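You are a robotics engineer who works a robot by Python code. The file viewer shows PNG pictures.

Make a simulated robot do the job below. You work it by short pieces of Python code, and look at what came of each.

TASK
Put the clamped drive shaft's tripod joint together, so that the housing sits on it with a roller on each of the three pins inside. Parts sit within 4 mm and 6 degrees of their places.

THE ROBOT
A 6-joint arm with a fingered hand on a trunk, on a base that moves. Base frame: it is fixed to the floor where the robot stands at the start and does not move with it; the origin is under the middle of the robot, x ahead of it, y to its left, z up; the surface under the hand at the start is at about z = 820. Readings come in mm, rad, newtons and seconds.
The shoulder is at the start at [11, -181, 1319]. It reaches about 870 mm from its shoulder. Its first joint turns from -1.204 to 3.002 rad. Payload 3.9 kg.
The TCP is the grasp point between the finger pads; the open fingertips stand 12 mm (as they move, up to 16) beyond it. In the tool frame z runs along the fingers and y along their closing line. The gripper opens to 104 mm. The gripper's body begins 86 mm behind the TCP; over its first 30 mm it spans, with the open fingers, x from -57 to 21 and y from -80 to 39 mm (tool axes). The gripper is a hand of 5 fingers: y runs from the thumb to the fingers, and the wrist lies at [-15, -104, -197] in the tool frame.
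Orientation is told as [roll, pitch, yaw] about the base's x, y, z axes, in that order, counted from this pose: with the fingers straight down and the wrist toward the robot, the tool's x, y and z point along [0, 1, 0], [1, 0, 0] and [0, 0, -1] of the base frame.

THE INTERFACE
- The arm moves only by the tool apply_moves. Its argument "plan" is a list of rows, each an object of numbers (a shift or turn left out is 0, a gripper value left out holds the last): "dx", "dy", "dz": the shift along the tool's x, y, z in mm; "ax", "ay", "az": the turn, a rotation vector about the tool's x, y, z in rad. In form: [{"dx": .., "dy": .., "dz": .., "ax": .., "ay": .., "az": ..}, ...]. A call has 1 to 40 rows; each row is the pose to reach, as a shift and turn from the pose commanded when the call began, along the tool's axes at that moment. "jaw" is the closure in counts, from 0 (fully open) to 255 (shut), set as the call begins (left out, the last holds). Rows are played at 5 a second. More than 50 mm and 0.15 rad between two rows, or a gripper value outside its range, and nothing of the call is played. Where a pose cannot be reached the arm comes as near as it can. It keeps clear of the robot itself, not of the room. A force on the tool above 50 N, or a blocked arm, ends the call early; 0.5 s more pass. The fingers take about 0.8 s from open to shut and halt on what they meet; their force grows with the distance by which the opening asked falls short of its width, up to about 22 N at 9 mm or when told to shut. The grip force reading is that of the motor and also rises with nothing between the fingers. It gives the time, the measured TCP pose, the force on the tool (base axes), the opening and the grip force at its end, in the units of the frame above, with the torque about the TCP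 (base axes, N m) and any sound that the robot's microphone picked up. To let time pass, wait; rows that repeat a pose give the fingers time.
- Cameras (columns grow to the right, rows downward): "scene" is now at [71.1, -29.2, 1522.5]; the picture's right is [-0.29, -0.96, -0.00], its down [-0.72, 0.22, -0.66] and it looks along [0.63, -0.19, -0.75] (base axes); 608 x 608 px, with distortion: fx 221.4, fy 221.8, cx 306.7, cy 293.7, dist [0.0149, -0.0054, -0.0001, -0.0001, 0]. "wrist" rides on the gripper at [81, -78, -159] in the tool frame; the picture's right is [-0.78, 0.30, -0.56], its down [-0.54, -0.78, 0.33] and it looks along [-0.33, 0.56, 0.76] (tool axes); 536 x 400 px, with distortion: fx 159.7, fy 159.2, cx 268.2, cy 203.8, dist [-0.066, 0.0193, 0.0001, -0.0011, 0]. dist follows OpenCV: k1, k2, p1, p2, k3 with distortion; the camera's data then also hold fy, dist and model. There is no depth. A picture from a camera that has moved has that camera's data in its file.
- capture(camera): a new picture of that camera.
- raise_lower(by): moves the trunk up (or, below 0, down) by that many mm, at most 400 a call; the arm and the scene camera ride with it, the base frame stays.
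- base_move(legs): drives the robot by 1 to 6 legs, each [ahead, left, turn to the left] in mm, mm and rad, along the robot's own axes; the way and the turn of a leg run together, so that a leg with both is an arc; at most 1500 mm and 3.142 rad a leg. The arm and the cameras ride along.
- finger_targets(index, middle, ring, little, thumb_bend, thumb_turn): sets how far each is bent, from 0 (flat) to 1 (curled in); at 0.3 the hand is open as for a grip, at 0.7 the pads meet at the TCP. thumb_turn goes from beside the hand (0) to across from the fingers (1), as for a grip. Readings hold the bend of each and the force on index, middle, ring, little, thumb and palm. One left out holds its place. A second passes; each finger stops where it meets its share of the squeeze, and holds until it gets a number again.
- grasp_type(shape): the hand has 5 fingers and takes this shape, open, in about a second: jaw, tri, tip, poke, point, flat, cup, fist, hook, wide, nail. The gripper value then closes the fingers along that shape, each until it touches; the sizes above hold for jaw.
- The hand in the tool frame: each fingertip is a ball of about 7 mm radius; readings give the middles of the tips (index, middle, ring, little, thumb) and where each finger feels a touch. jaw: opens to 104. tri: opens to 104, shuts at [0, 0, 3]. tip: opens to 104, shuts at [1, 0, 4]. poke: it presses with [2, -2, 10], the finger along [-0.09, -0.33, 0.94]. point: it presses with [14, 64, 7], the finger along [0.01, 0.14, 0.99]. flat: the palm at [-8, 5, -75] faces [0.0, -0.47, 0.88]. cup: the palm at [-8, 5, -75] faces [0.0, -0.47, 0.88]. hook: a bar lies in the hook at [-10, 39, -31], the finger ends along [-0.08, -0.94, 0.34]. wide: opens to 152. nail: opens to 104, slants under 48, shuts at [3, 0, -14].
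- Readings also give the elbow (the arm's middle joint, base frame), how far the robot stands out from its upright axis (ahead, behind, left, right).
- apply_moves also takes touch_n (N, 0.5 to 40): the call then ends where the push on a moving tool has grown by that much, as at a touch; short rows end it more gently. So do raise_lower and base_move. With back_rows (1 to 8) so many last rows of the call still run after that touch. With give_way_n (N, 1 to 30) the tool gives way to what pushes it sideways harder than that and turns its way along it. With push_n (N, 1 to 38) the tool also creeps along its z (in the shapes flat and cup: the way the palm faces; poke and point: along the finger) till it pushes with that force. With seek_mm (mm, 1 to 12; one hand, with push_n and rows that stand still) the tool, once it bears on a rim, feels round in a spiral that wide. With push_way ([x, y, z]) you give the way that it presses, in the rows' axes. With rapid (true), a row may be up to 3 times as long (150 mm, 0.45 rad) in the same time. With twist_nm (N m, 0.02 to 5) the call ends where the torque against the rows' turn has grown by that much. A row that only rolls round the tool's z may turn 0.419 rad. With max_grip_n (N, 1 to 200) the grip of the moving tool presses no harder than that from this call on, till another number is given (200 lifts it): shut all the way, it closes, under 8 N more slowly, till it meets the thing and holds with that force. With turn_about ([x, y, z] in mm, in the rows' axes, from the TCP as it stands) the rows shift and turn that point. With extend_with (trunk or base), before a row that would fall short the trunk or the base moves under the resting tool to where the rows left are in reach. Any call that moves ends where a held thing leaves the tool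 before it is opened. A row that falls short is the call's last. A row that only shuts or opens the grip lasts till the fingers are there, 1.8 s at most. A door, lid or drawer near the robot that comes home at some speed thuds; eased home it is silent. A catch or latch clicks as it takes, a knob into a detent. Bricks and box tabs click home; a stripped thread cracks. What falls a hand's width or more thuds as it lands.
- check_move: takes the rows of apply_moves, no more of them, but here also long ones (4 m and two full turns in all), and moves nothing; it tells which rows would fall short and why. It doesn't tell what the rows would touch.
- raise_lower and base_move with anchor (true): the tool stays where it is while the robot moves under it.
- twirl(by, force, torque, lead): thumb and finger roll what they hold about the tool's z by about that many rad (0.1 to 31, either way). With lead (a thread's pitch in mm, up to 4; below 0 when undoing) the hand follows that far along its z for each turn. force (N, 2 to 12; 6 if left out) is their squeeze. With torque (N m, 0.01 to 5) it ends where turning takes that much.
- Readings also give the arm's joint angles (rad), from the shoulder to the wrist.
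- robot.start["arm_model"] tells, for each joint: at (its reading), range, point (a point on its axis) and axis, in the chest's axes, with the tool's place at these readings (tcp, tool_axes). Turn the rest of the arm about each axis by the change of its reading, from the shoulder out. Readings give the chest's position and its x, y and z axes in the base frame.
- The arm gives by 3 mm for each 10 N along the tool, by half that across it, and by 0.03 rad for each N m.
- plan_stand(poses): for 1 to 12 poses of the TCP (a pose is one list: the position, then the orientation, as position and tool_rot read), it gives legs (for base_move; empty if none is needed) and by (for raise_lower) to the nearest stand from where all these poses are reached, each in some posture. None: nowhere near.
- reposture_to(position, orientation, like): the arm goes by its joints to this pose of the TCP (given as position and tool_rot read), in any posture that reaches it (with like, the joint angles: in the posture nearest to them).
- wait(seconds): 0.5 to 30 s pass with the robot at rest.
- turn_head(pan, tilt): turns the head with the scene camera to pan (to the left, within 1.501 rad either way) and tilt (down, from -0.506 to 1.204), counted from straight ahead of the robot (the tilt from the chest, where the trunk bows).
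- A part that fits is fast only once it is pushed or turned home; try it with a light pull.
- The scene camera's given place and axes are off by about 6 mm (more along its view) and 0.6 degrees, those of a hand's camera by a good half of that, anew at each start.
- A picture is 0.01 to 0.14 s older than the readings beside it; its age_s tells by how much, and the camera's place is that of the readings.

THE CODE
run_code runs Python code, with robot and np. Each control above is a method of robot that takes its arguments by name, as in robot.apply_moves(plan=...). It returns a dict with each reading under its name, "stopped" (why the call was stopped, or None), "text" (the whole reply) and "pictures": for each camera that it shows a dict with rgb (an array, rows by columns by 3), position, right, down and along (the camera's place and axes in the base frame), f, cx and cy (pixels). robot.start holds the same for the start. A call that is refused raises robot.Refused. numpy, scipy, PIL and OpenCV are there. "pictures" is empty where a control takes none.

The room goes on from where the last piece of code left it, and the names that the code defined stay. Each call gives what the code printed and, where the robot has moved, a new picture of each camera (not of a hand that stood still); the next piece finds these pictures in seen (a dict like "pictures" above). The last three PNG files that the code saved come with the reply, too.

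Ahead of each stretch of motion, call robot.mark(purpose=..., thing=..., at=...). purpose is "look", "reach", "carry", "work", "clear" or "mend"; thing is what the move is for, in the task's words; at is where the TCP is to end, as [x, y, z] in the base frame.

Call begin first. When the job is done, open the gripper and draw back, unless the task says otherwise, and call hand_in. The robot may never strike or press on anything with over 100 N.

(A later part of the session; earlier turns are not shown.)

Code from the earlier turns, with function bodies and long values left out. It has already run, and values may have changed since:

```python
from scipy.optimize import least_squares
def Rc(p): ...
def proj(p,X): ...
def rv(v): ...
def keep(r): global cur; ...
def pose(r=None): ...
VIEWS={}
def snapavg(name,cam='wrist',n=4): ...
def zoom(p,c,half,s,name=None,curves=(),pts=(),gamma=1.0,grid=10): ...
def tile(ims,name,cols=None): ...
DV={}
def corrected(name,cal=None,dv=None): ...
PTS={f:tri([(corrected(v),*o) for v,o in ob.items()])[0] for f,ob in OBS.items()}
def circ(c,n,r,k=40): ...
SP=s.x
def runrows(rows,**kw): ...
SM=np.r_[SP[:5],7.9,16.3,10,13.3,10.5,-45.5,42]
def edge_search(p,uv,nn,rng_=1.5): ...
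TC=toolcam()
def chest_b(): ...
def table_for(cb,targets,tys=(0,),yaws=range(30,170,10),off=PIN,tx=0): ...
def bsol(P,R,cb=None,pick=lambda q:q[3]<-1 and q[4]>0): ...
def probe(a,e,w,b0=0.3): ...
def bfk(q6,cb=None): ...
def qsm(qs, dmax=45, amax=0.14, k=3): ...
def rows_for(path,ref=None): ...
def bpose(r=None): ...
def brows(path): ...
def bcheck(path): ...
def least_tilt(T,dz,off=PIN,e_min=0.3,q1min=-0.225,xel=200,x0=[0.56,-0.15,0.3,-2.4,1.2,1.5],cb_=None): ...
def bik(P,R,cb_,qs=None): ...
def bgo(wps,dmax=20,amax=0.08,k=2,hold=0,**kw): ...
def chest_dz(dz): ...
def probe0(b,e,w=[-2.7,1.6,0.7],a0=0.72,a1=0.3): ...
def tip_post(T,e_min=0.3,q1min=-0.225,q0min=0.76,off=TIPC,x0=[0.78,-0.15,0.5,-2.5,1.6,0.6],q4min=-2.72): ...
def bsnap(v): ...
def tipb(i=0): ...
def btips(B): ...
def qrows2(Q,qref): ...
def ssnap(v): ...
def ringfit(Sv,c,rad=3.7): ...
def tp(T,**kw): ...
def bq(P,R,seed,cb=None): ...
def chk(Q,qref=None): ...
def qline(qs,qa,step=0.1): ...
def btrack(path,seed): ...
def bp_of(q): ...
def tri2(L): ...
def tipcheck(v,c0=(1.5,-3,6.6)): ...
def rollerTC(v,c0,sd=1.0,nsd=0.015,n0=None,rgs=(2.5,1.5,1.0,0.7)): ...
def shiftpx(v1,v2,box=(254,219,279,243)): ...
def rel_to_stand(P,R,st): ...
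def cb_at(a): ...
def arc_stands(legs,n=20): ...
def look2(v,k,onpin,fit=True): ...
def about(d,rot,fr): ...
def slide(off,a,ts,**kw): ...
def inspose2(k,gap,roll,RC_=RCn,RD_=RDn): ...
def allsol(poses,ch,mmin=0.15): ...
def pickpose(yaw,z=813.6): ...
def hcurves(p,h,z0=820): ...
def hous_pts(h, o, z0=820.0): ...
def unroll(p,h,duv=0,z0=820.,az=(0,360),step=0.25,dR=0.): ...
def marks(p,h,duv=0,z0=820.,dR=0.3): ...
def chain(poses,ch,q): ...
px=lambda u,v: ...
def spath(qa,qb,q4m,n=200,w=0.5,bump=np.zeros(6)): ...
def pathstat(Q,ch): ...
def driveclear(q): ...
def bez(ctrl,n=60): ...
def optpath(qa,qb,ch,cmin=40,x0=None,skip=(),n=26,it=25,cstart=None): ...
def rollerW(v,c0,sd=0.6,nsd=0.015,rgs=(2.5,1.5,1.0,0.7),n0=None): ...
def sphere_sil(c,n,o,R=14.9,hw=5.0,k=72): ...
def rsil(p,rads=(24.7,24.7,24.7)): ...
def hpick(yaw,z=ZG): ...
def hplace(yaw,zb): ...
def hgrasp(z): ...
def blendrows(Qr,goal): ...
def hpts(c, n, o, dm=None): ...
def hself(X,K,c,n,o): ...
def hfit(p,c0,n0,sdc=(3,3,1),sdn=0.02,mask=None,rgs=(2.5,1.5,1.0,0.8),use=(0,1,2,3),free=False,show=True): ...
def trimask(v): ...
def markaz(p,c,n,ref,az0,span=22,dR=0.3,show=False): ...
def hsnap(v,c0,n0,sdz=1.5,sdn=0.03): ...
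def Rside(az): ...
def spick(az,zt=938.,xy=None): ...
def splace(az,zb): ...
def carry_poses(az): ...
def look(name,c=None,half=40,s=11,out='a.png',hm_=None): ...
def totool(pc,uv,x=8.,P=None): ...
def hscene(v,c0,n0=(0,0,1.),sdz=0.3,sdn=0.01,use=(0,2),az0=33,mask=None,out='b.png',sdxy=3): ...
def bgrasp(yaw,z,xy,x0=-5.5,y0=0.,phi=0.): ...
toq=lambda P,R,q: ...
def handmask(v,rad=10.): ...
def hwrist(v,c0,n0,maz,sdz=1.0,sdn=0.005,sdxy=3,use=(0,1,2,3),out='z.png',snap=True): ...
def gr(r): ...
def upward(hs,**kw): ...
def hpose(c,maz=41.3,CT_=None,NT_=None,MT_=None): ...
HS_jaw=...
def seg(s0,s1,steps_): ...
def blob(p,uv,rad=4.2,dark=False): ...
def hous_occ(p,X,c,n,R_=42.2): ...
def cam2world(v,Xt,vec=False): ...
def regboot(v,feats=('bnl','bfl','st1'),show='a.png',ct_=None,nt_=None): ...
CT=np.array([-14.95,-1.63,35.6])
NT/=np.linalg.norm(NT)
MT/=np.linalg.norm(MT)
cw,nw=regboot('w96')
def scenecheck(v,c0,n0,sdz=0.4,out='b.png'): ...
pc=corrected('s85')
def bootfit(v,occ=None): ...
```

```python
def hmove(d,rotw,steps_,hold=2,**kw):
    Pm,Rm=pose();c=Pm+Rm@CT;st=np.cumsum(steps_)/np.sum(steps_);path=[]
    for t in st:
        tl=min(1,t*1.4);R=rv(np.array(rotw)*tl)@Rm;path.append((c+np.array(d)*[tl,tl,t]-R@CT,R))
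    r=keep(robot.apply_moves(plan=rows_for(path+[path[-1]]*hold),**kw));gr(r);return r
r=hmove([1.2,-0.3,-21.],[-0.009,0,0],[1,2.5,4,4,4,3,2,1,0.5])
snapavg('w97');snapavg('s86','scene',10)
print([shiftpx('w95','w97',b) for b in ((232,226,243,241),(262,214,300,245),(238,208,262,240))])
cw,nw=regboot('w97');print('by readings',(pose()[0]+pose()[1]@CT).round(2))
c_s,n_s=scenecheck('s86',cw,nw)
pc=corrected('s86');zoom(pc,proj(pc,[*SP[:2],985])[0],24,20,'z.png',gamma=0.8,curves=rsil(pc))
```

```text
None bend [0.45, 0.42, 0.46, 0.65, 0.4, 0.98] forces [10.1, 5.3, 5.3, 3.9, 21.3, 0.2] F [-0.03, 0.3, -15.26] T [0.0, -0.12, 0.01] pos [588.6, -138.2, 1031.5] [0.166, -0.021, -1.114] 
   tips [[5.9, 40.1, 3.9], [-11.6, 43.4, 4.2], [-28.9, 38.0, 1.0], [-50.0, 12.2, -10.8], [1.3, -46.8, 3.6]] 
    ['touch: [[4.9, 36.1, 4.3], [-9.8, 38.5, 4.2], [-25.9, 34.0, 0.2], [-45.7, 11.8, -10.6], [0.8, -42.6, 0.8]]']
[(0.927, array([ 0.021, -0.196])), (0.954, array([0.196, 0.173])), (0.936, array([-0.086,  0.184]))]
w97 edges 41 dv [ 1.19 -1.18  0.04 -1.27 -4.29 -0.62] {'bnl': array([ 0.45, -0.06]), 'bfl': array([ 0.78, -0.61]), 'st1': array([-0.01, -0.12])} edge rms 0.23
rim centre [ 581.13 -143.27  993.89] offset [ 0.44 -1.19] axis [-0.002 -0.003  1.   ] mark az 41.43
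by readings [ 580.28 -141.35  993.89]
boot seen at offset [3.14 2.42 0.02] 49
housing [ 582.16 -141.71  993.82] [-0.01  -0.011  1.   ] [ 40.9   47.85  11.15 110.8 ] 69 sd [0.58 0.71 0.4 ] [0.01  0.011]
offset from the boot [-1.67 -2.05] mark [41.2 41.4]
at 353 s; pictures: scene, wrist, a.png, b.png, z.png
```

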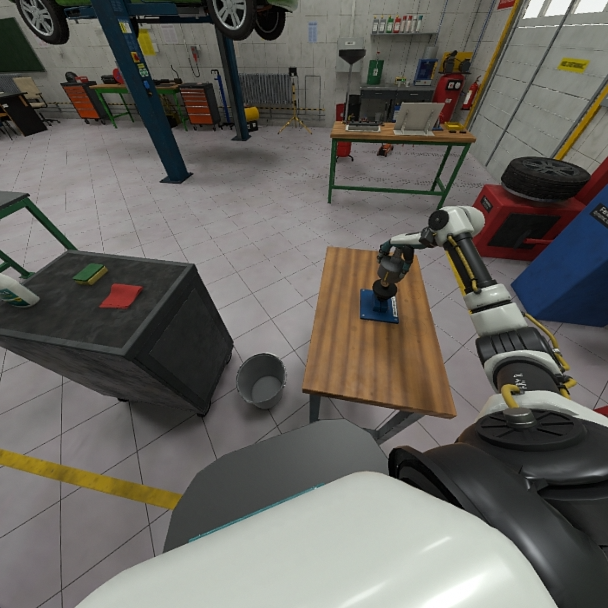

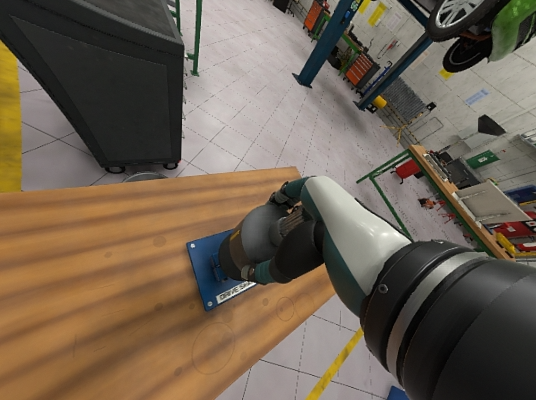

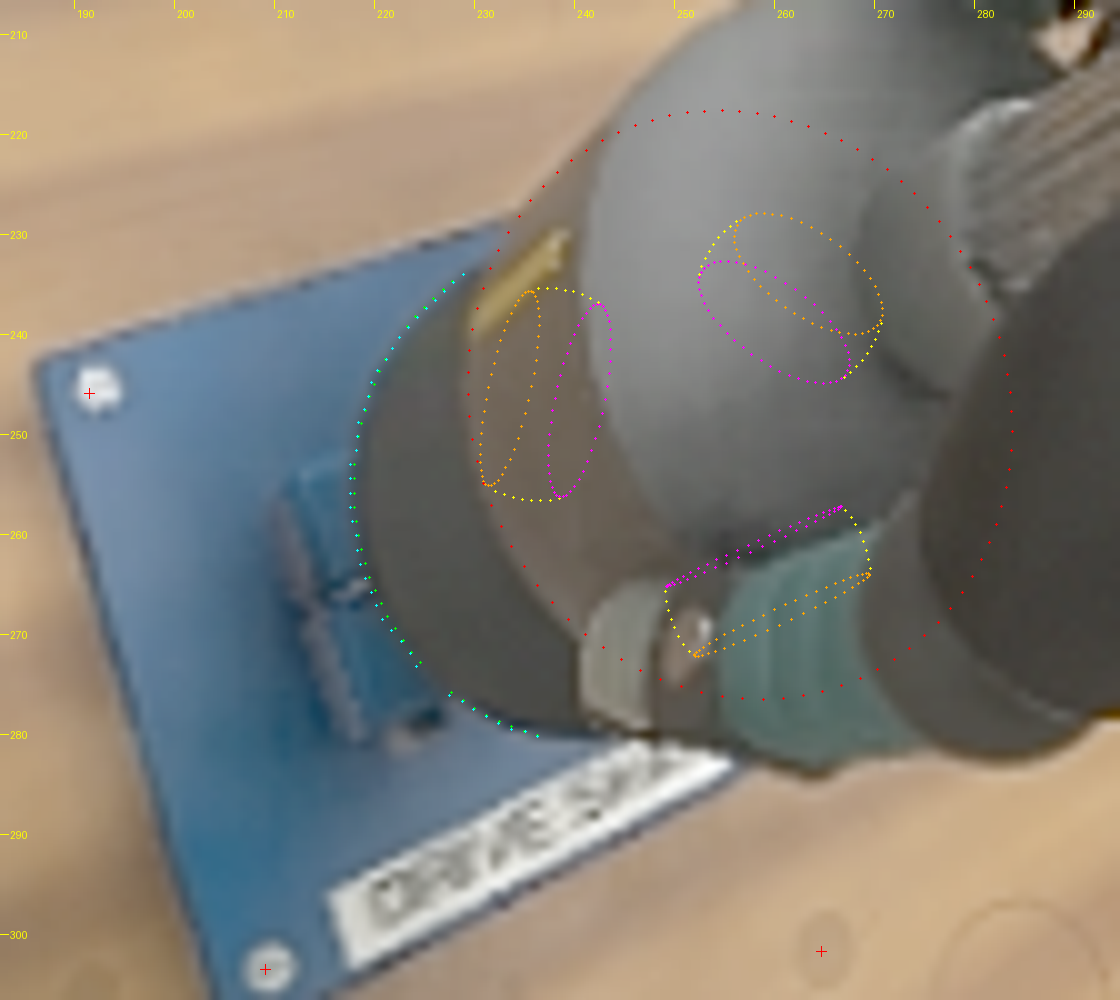

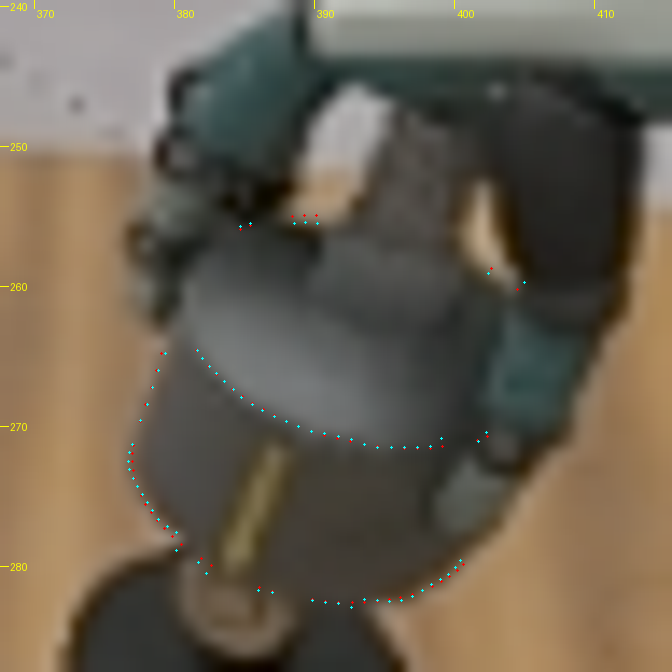

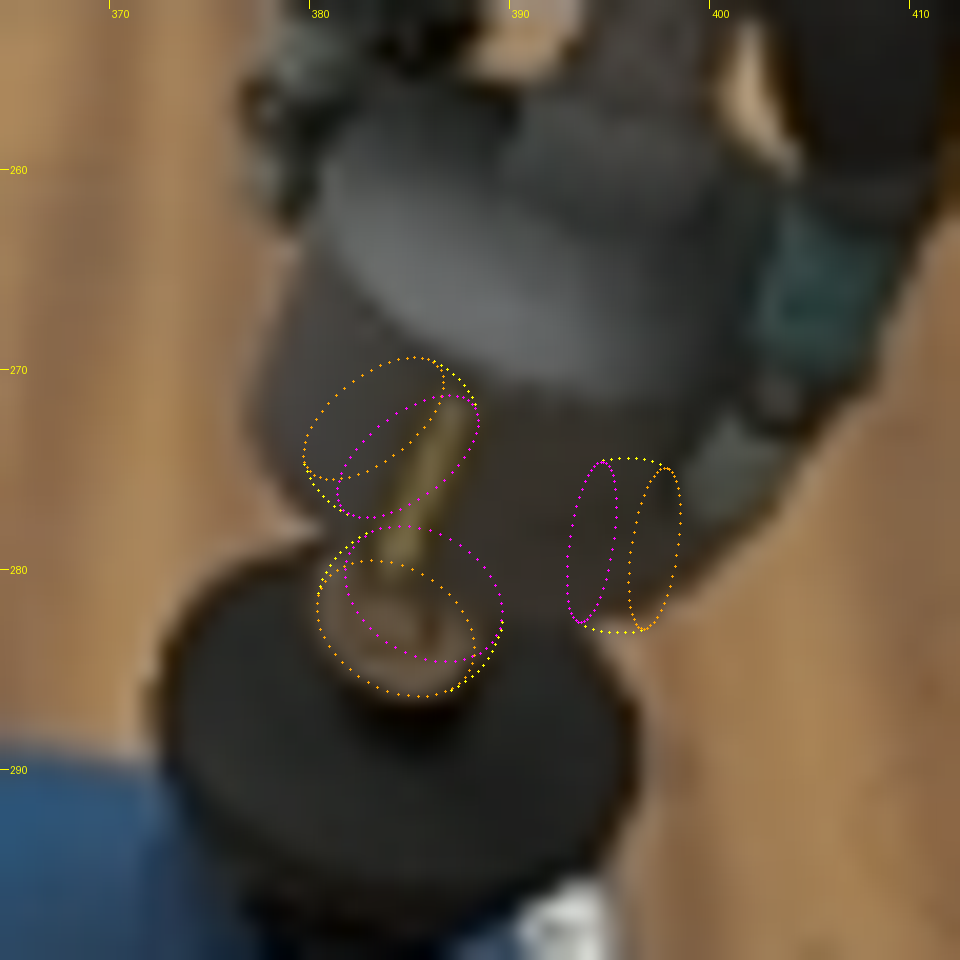

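```python
robot.mark(purpose='carry',thing='housing',at=[588.1,-138.2,982.])
Pm,Rm=pose()
path=[(Pm+[-0.5*min(1,k/2),0,-z],Rm) for k,z in enumerate((0.7,2,3.5,5,6.5,8,9.5,11,12.5,14,15.5,17,18.5,20,21.5,23,24,24,24),1)]
r=keep(robot.apply_moves(plan=rows_for(path),touch_n=2.5));gr(r);print(r['text'][:200])
snapavg('w98');snapavg('s87','scene',10)
print([shiftpx('w97','w98',b) for b in ((232,226,243,241),(262,214,300,245),(238,208,262,240))])
cw,nw=regboot('w98');print('by readings',(pose()[0]+pose()[1]@CT).round(2))
pc=corrected('s87');zoom(pc,proj(pc,[*SP[:2],985])[0],24,20,'z.png',gamma=0.7,curves=rsil(pc))
```

```text
None bend [0.45, 0.42, 0.46, 0.65, 0.4, 0.98] forces [10.2, 5.3, 5.3, 4.1, 21.1, 0.2] F [0.13, -0.83, -15.04] T [0.02, -0.14, 0.02] pos [587.8, -138.4, 1004.5] [0.161, -0.025, -1.115] 
   tips [[5.9, 40.1, 3.9], [-11.6, 43.4, 4.2], [-28.9, 38.0, 1.0], [-50.0, 12.2, -10.8], [1.3, -46.8, 3.6]] 
    ['touch: [[5.0, 36.2, 4.1], [-11.0, 38.4, 4.5], [-25.6, 34.1, 0.8], [-46.5, 11.6, -11.8], [0.8, -41.8, 1.1]]']
clock: 357.4
position: [587.8, -138.4, 1004.5]
tool_rot: [0.161, -0.025, -1.115]
contact_force: [0.3, -0.6, -15.7]
mean force: [0.13, -0.83, -15.04]
wrist_torque: [0.02, -0.14, 0.02]
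gripper_width: 71
[(0.859, array([ 0.037, -0.24 ])), (0.976, array([-0.039,  0.117])), (0.977, array([ 0.117, -0.211]))]
w98 edges 37 dv [ 1.07 -1.31 -0.19 -1.29 -6.43 -0.18] {'bnl': array([ 0.47, -0.06]), 'bfl': array([ 0.7 , -0.47]), 'st1': array([ 0.04, -0.07])} edge rms 0.31
rim centre [ 580.13 -143.13  968.92] offset [-0.56 -1.05] axis [ 0.001 -0.     1.   ] mark az 41.55
by readings [ 579.37 -141.76  966.93]
at 357 s; pictures: scene, wrist, a.png, z.png
```

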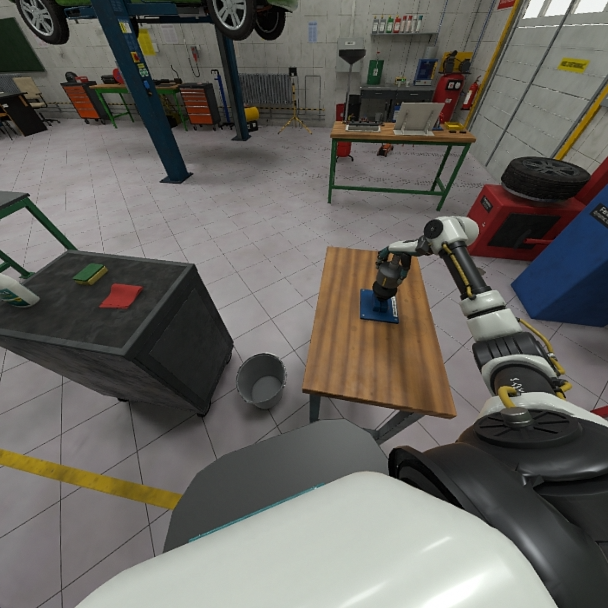

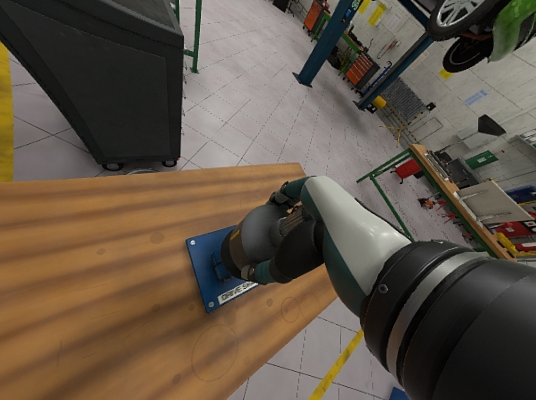

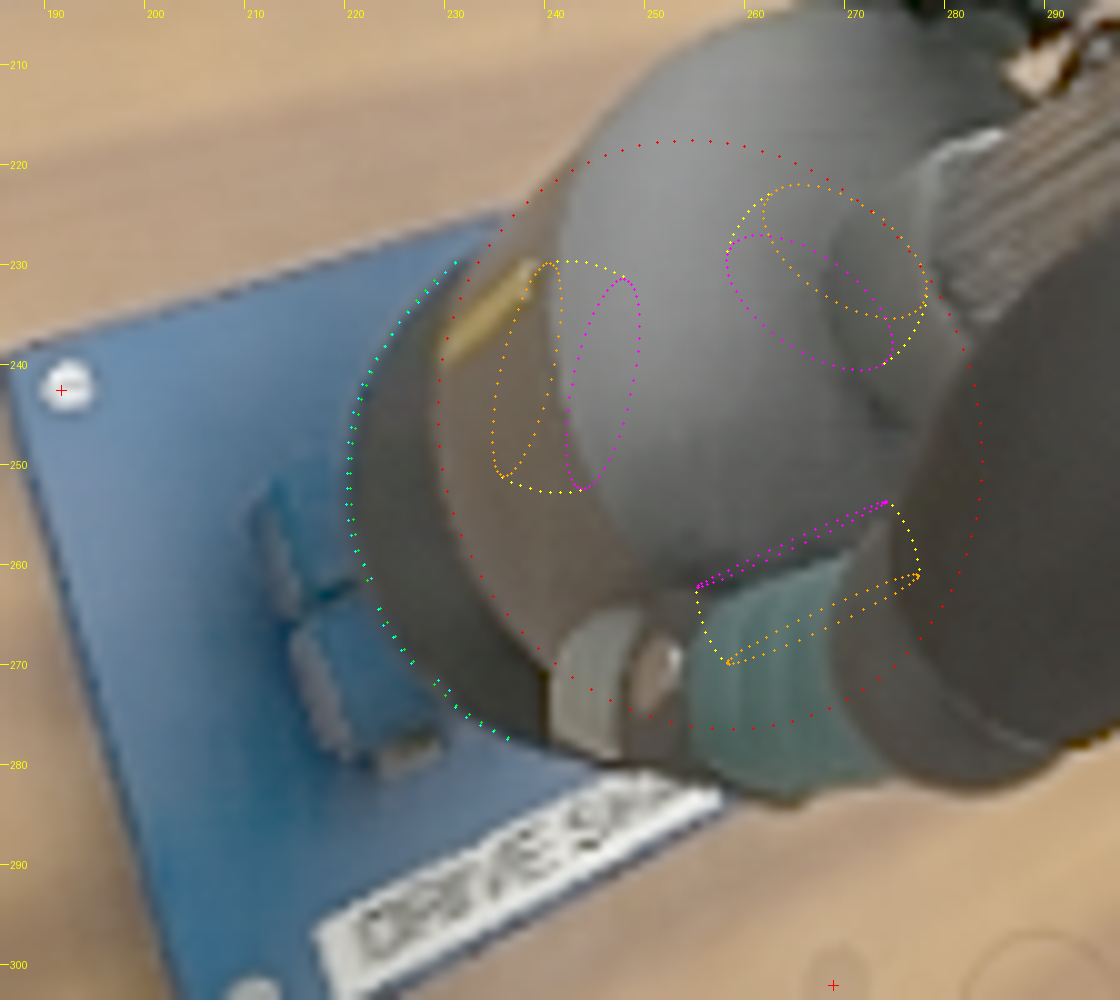

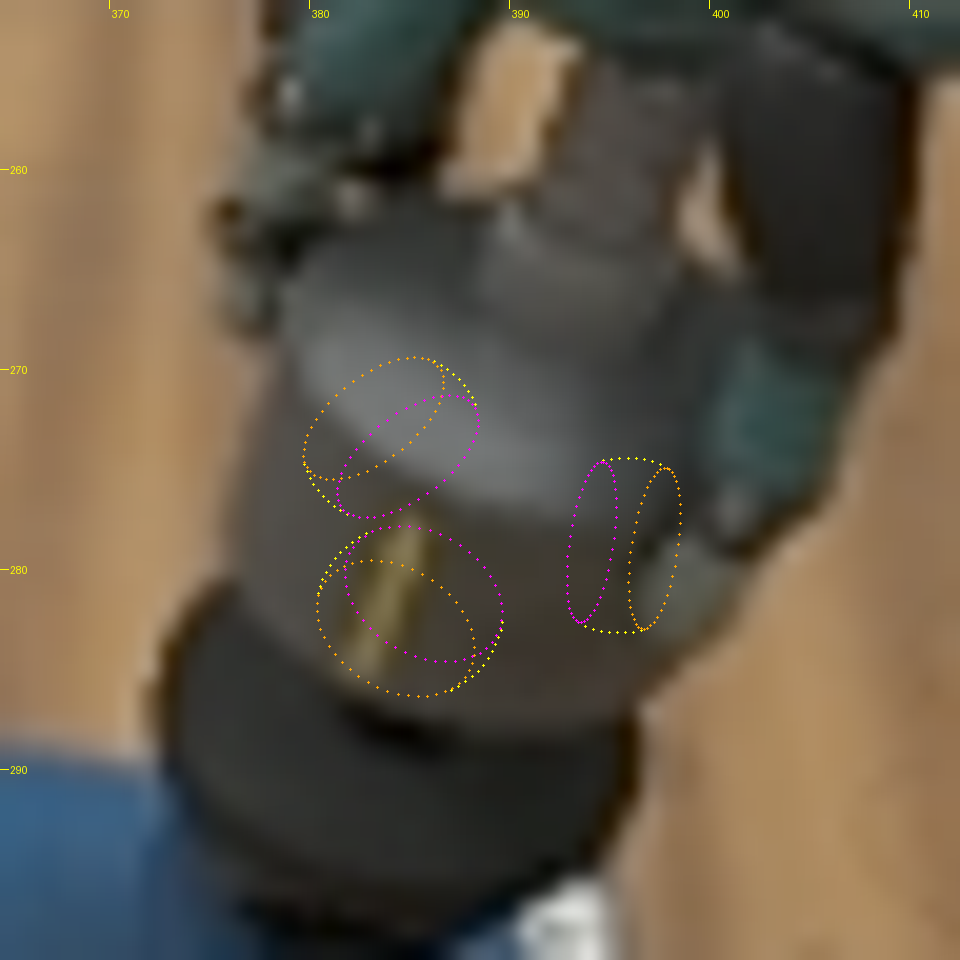

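```python
Pm,Rm=pose();zs=np.r_[1,np.arange(3,36.1,1.8)]
path=[(Pm+[0.3*min(1,k/3),-0.2*min(1,k/3),-z],Rm) for k,z in enumerate(zs,1)]
r=keep(robot.apply_moves(plan=rows_for(path),touch_n=4.));gr(r);print(r['text'][:300])
snapavg('w99');snapavg('s88','scene',10)
print([shiftpx('w98','w99',b) for b in ((232,226,243,241),(262,214,300,245),(238,208,262,240))])
cw,nw=regboot('w99');print('by readings',(pose()[0]+pose()[1]@CT).round(2))
pc=corrected('s88');zoom(pc,proj(pc,[*SP[:2],975])[0],24,20,'z.png',gamma=0.7)
```

```text
stopped in row 16: the force on the tool changed by as much as was asked; the commanded pose now lies on the row's line, as far along as the tool got bend [0.45, 0.43, 0.46, 0.65, 0.4, 0.98] forces [10.0, 5.4, 5.4, 4.0, 21.5, 0.0] F [-0.6, -0.6, -13.0] T [-0.06, -0.13, -0.04] pos [587.9, -139.4, 982.7] [0.159, -0.022, -1.118] 
   tips [[5.9, 40.1, 3.9], [-11.6, 43.4, 4.2], [-28.9, 38.0, 1.0], [-50.0, 12.2, -10.8], [1.3, -46.8, 3.6]] 
    ['touch: [[4.8, 35.4, 4.7], [-9.9, 38.4, 3.9], [-26.4, 33.9, 1.4], [-45.7, 10.6, -11.0], [0.9, -42.6, 0.8]]']
clock: 361.1
position: [587.9, -139.4, 982.7]
tool_rot: [0.159, -0.022, -1.118]
contact_force: [-0.6, -0.6, -13.0]
wrist_torque: [-0.06, -0.13, -0.04]
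gripper_width: 71.8
finger_force: 22.9
shape: fingers
bend: [0.45, 0.43, 0.46, 0.65, 0.4, 0.98]
finger forces: [10.0, 5.4, 5.4, 4.0, 21.5, 0.0]
finge
[(0.935, array([-0.059, -0.036])), (0.972, array([-0.208,  0.049])), (0.97, array([ 0.17 , -0.319]))]
w99 edges 26 dv [ 0.9  -0.73 -0.44 -1.51 -6.82  0.17] {'bnl': array([0.43, 0.03]), 'bfl': array([ 0.61, -0.45]), 'st1': array([-0.03, -0.07])} edge rms 0.44
rim centre [ 580.51 -143.27  945.86] offset [-0.18 -1.18] axis [-0. -0.  1.] mark az 41.53
by readings [ 579.34 -142.67  945.16]
at 361 s; pictures: scene, wrist, a.png, z.png
```

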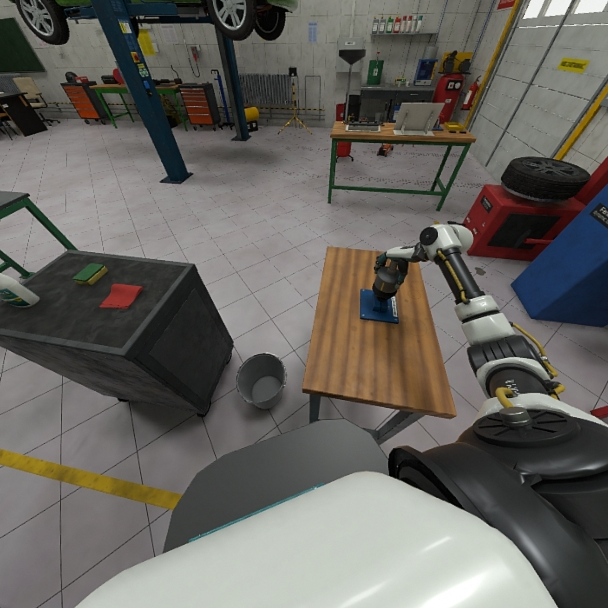

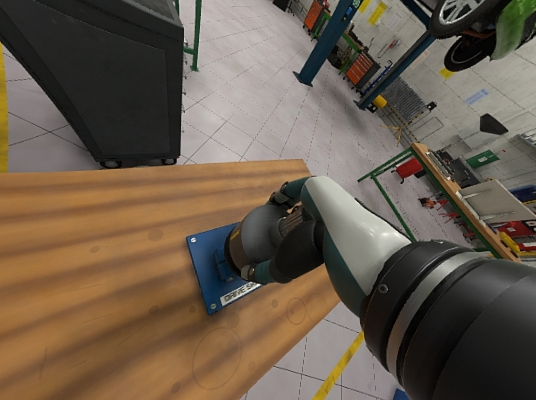

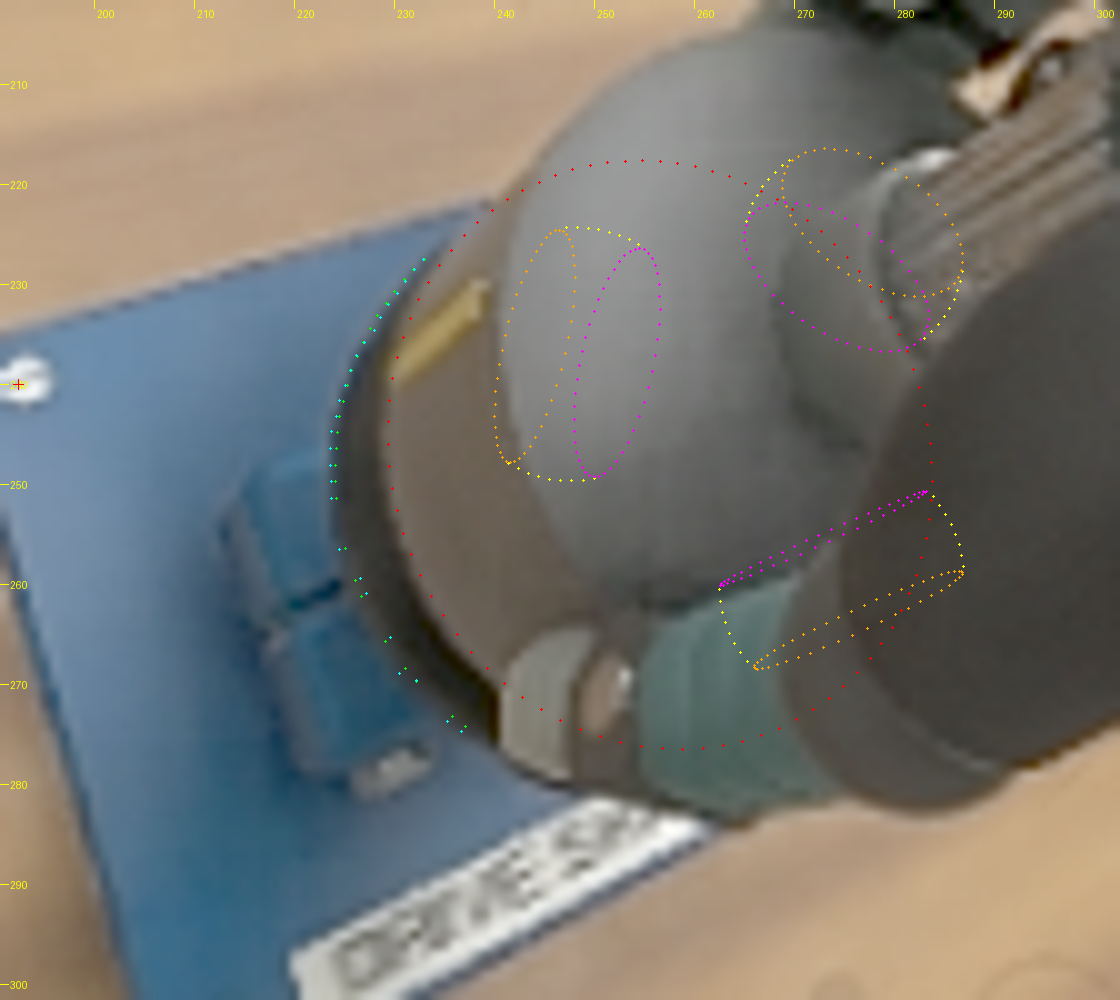

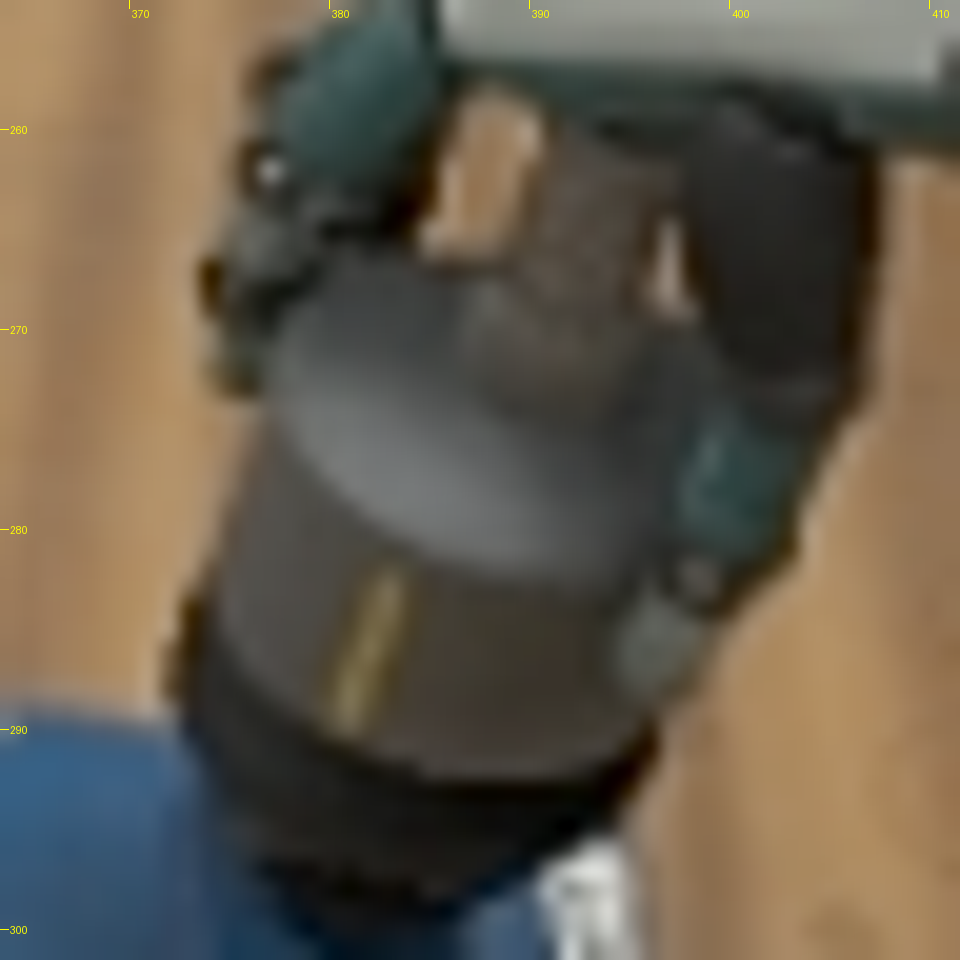

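```python
r=upward((-1,-2,-3,-4,-5,-5,-5,-5))
snapavg('w100');snapavg('s89','scene',10)
print([shiftpx('w99','w100',b) for b in ((232,226,243,241),(262,214,300,245))],shiftpx('s88','s89',(376,276,394,293)))
print('by readings',(pose()[0]+pose()[1]@CT).round(2))
```

```text
None bend [0.45, 0.43, 0.46, 0.65, 0.4, 0.98] forces [9.8, 5.5, 5.5, 4.2, 21.5, 0.2] F [-1.05, -0.21, -1.99] T [-0.1, -0.05, 0.01] pos [589.7, -139.0, 982.6] [0.156, -0.028, -1.116] 
   tips [[5.9, 40.1, 3.9], [-11.6, 43.4, 4.2], [-28.9, 38.0, 1.0], [-49.3, 11.6, -11.1], [1.3, -46.8, 3.6]] 
    ['touch: [[4.3, 36.0, 3.6], [-10.7, 37.3, 4.6], [-25.9, 34.1, 0.8], [-45.6, 11.0, -10.5], [1.2, -43.5, 0.4]]']
[(0.982, array([-0.011, -0.217])), (0.95, array([ 0.301, -0.128]))] (0.995, array([-0.109, -0.111]))
by readings [ 581.15 -142.54  945.08]
at 363 s; pictures: scene, wrist
```

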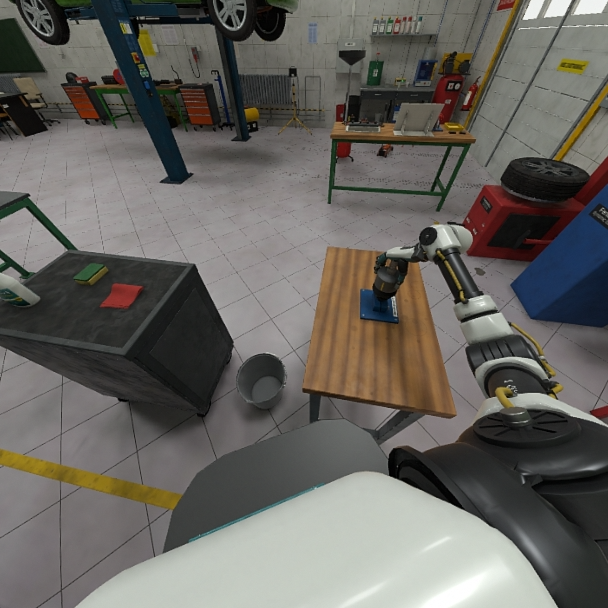

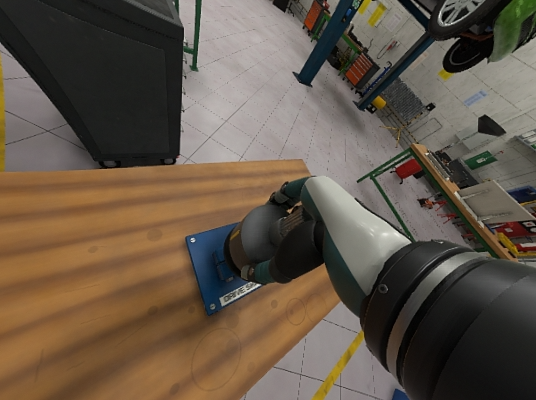

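```python
Pm,Rm=pose()
zs=(2,4.5,7,10,15,24,38,57,80,105,128,147,160,168,171)
path=[(Pm+[0,45*np.clip((z-80)/91,0,1)**1.5,z],Rm) for z in zs]
robot.mark(purpose='clear',thing='housing',at=[float(v) for v in path[-1][0]])
r=runrows(rows_for(path),jaw=0);print('out of reach' in r['text'],[l for l in r['text'].split('\n') if 'heard' in l or 'sound' in l])
Pm,Rm=pose();cs=np.r_[SP[:2],945.3]
ct,nt,mkw=hwrist('w101',Rm.T@(cs-Pm),Rm.T@[0,0,1.],41.3,sdz=1.5,sdn=0.04)
snapavg('s90','scene',10);pc=corrected('s90')
c,n,im=hfit(pc,cs,[0,0,1.],sdc=(3,3,1),sdn=0.04,rgs=(1.5,1.0,0.8));print(markaz(pc,c,n,np.array([1.,0,0]),41.3))
tile([zoom(pc,proj(pc,[*SP[:2],950])[0],40,10,gamma=0.7),zoom(corrected('w101'),proj(corrected('w101'),[*SP[:2],950])[0],50,8,gamma=0.7)],'a.png');im.save('b.png')
```

```text
(np.float64(25.8), np.float64(0.0), 15)
stopped: None | clock: 366.8 | position: [588.9, -96.0, 1147.1] | tool_rot: [0.162, -0.029, -1.117] | contact_force: [0.7, 0.6, -0.2] | wrist_torque: [0.0, -0.02, 0.01] | gripper_width: 98.4 | finger_force: 0.1 | fingertips: [[6.0, 58.4, 2.6], [-11.5, 58.5, 3.9], [-26.5, 60.7, 0.8], [-42.7, 56.1, -18.4], [-0.4, -58.9, 0.3]] | finger forces: [0.0, 0.0, 0.0, 0.0, 0.1, 0.0] | joint angles: [0.414, 1.215, 0.0, 1.756, 1.506, -1.377, -0.045] | robot x, y, heading: [972.1, 423.9, -1.439] | chest position: [963.7, 455.8, 1315.2]
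['gripper_width: 98.4', 'finger_force: 0.1', 'finger forces: [0.0, 0.0, 0.0, 0.0, 0.1, 0.0]', 'fingertips: [[6.0, 58.4, 2.6], [-11.5, 58.5, 3.9], [-26.5, 60.7, 0.8], [-42.7, 56.1, -18.4], [-0.4, -58.9, 0.3]]']
False []
housing [-59.8   32.96 196.17] [ 0.153  0.019 -0.988] [ 40.9   47.85  11.15 110.8 ] 143 sd [0.33 0.25 0.77] [0.003 0.003]
mark [42.2 42.1] | world rim [ 581.32 -142.91  944.89] axis [-0.012  0.005  1.   ]
housing [ 582.34 -142.49  945.01] [-0.018  0.002  1.   ] [ 40.9   47.85  11.15 110.8 ] 153 sd [0.66 0.82 0.88] [0.006 0.007]
[np.float64(41.15), np.float64(41.2)]
at 375 s; pictures: scene, wrist, z.png, a.png, b.png
```

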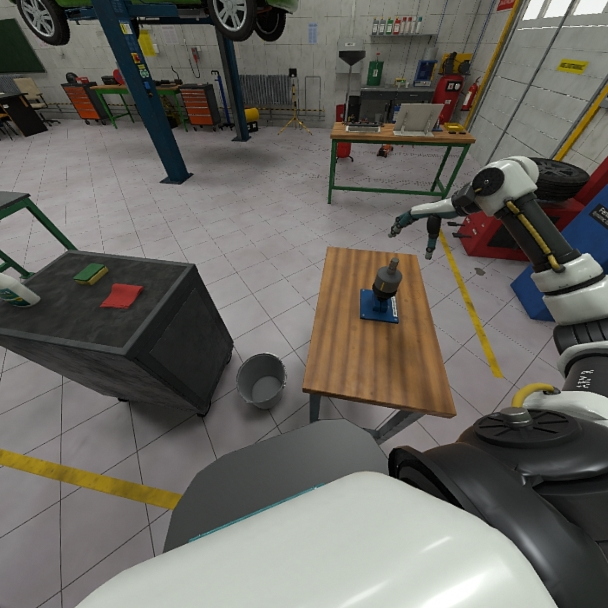

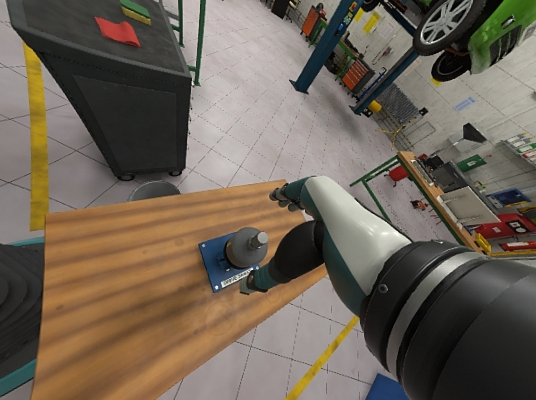

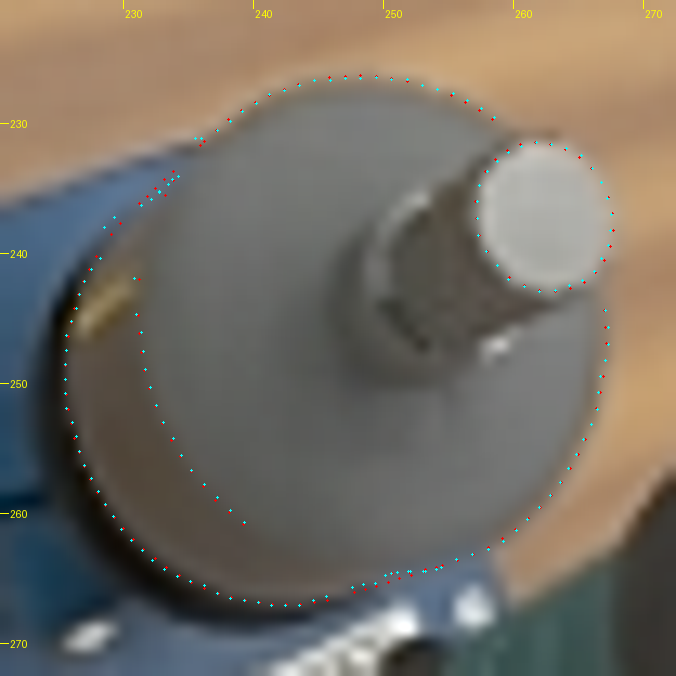

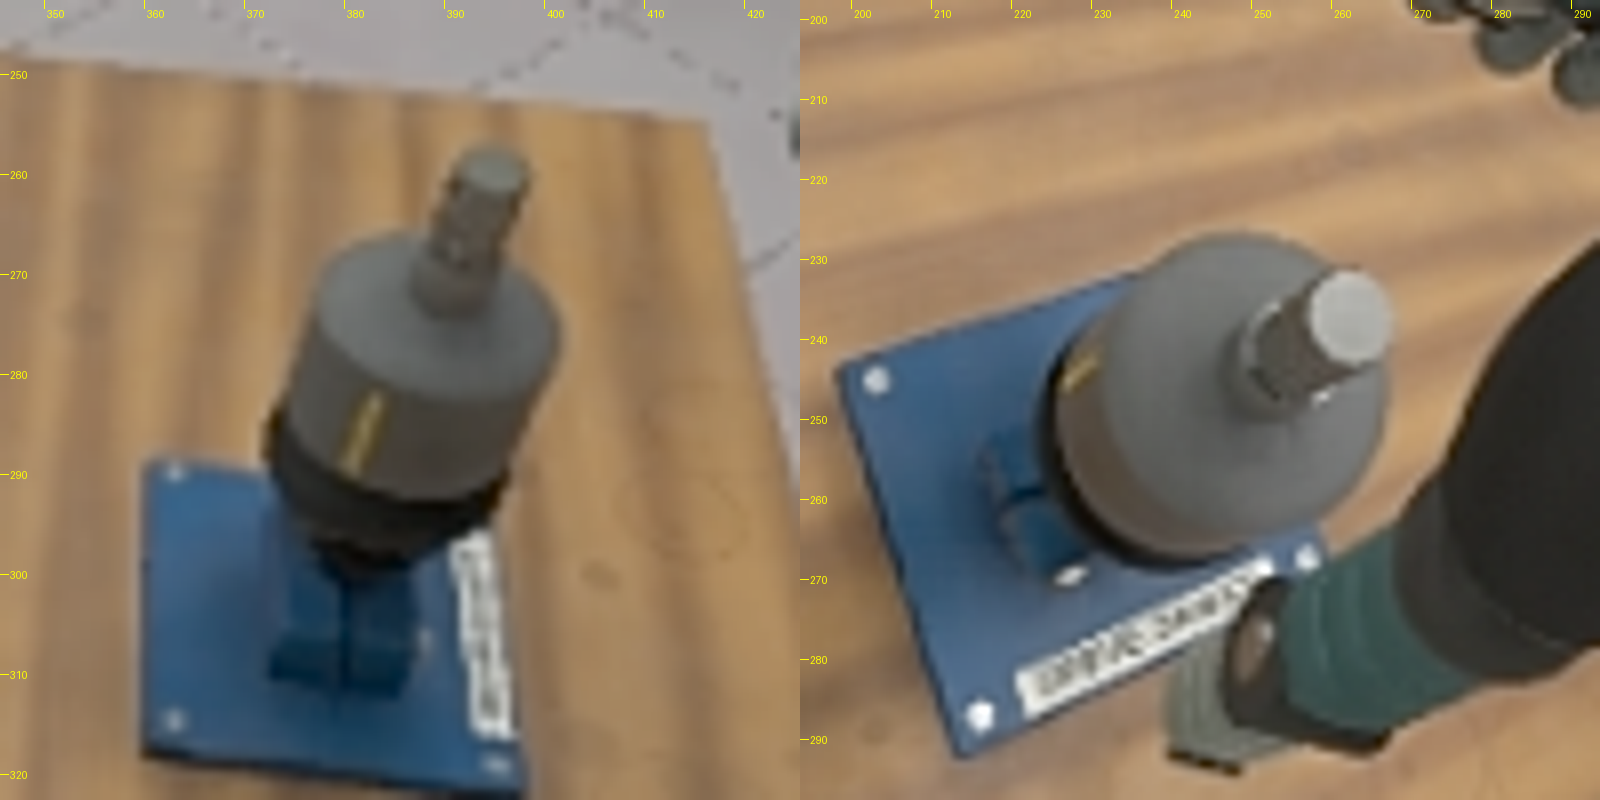

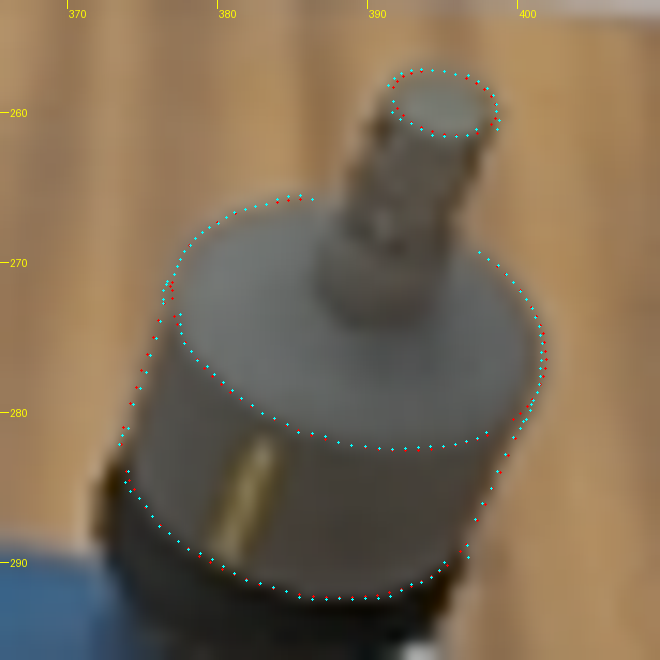

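```python
r=keep(robot.wait(seconds=3));print(r['text'])
Pm,Rm=pose()
ct,nt,mkw=hwrist('w102',Rm.T@(cs-Pm),Rm.T@[0,0,1.],41.3,sdz=1.5,sdn=0.04)
snapavg('s91','scene',10);pc=corrected('s91')
c,n,im=hfit(pc,cs,[0,0,1.],sdc=(3,3,1),sdn=0.04,rgs=(1.5,1.0,0.8));print(markaz(pc,c,n,np.array([1.,0,0]),41.3))
print(shiftpx('w101','w102',(250,226,272,250)),shiftpx('s90','s91',(374,254,403,292)))
zoom(pc,(375,330),(100,100),5,'a.png',gamma=0.8)
```

```text
clock: 380.0
position: [588.8, -95.9, 1147.0]
tool_rot: [0.162, -0.027, -1.117]
contact_force: [0.8, 0.8, 0.5]
mean force: [0.03, -0.1, -0.07]
wrist_torque: [0.01, -0.02, 0.03]
gripper_width: 98.4
finger_force: 0.0
shape: jaw
bend: [0.3, 0.3, 0.3, 0.3, 0.34, 0.97]
finger forces: [0.0, 0.0, 0.1, 0.0, 0.0, 0.1]
fingertips: [[6.0, 58.4, 2.6], [-11.5, 58.5, 3.9], [-26.5, 60.7, 0.8], [-42.7, 56.1, -18.4], [-0.4, -58.9, 0.3]]
joint angles: [0.414, 1.215, 0.0, 1.756, 1.506, -1.377, -0.045]
elbow: [497.5, 280.3, 1224.6]
trunk travel left (down, up): [-419.0, 39.0]
robot x, y, heading: [972.1, 423.9, -1.439]
stands out: [546.0, 309.0, 284.0, 577.0]
chest position: [963.7, 455.8, 1315.2]
chest axes: [[0.1347, -0.9909, -0.0052], [0.9909, 0.1347, 0.0042], [-0.0034, -0.0058, 1.0]]
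head pan, tilt: [-0.298, 0.845]
stops so far: 1
housing [-59.86  33.05 196.21] [ 0.154  0.018 -0.988] [ 40.9   47.85  11.15 110.8 ] 142 sd [0.34 0.25 0.78] [0.003 0.003]
mark [42.2 41.9] | world rim [ 581.04 -142.55  944.68] axis [-0.011  0.004  1.   ]
housing [ 582.35 -142.47  945.04] [-0.018  0.002  1.   ] [ 40.9   47.85  11.15 110.8 ] 153 sd [0.66 0.82 0.87] [0.006 0.007]
[np.float64(41.18), np.float64(41.23)]
(0.998, array([-0.029, -0.022])) (1.0, array([-0.001,  0.004]))
at 388 s; pictures: scene, wrist, z.png, a.png
```

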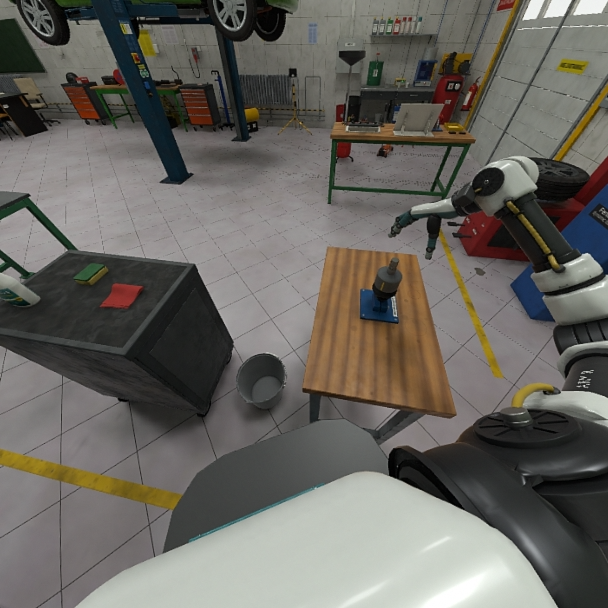

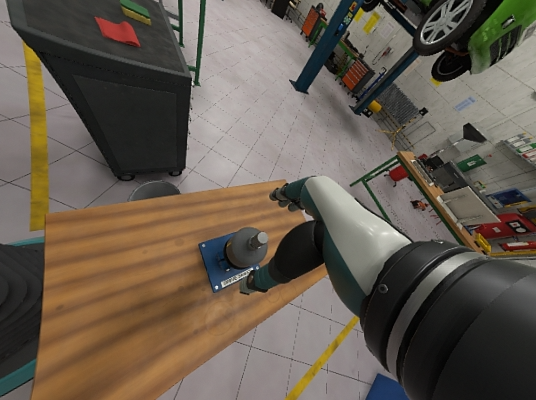

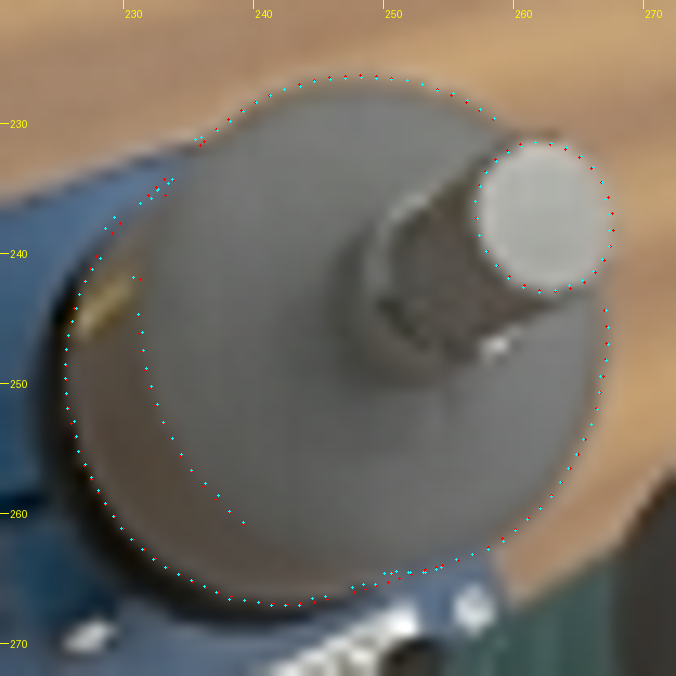

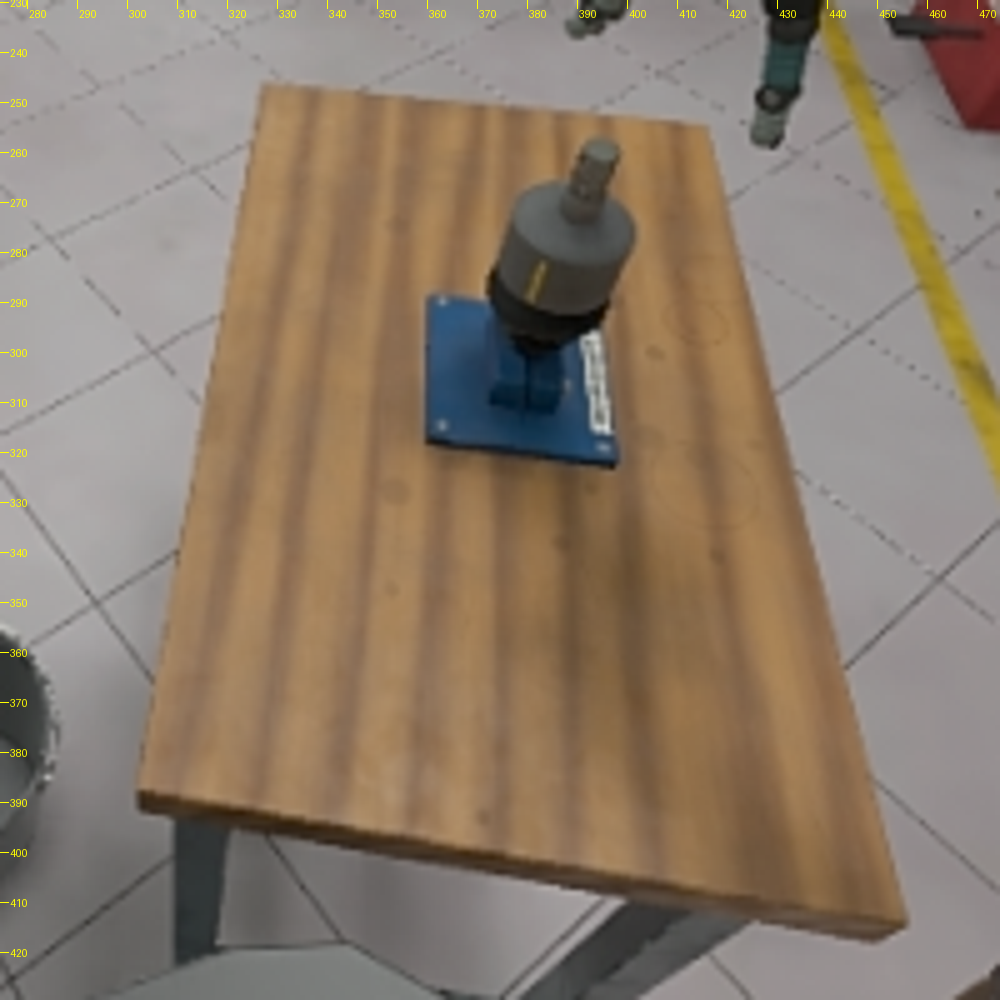

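Request:
hand_in()

```text
Handed in.
```

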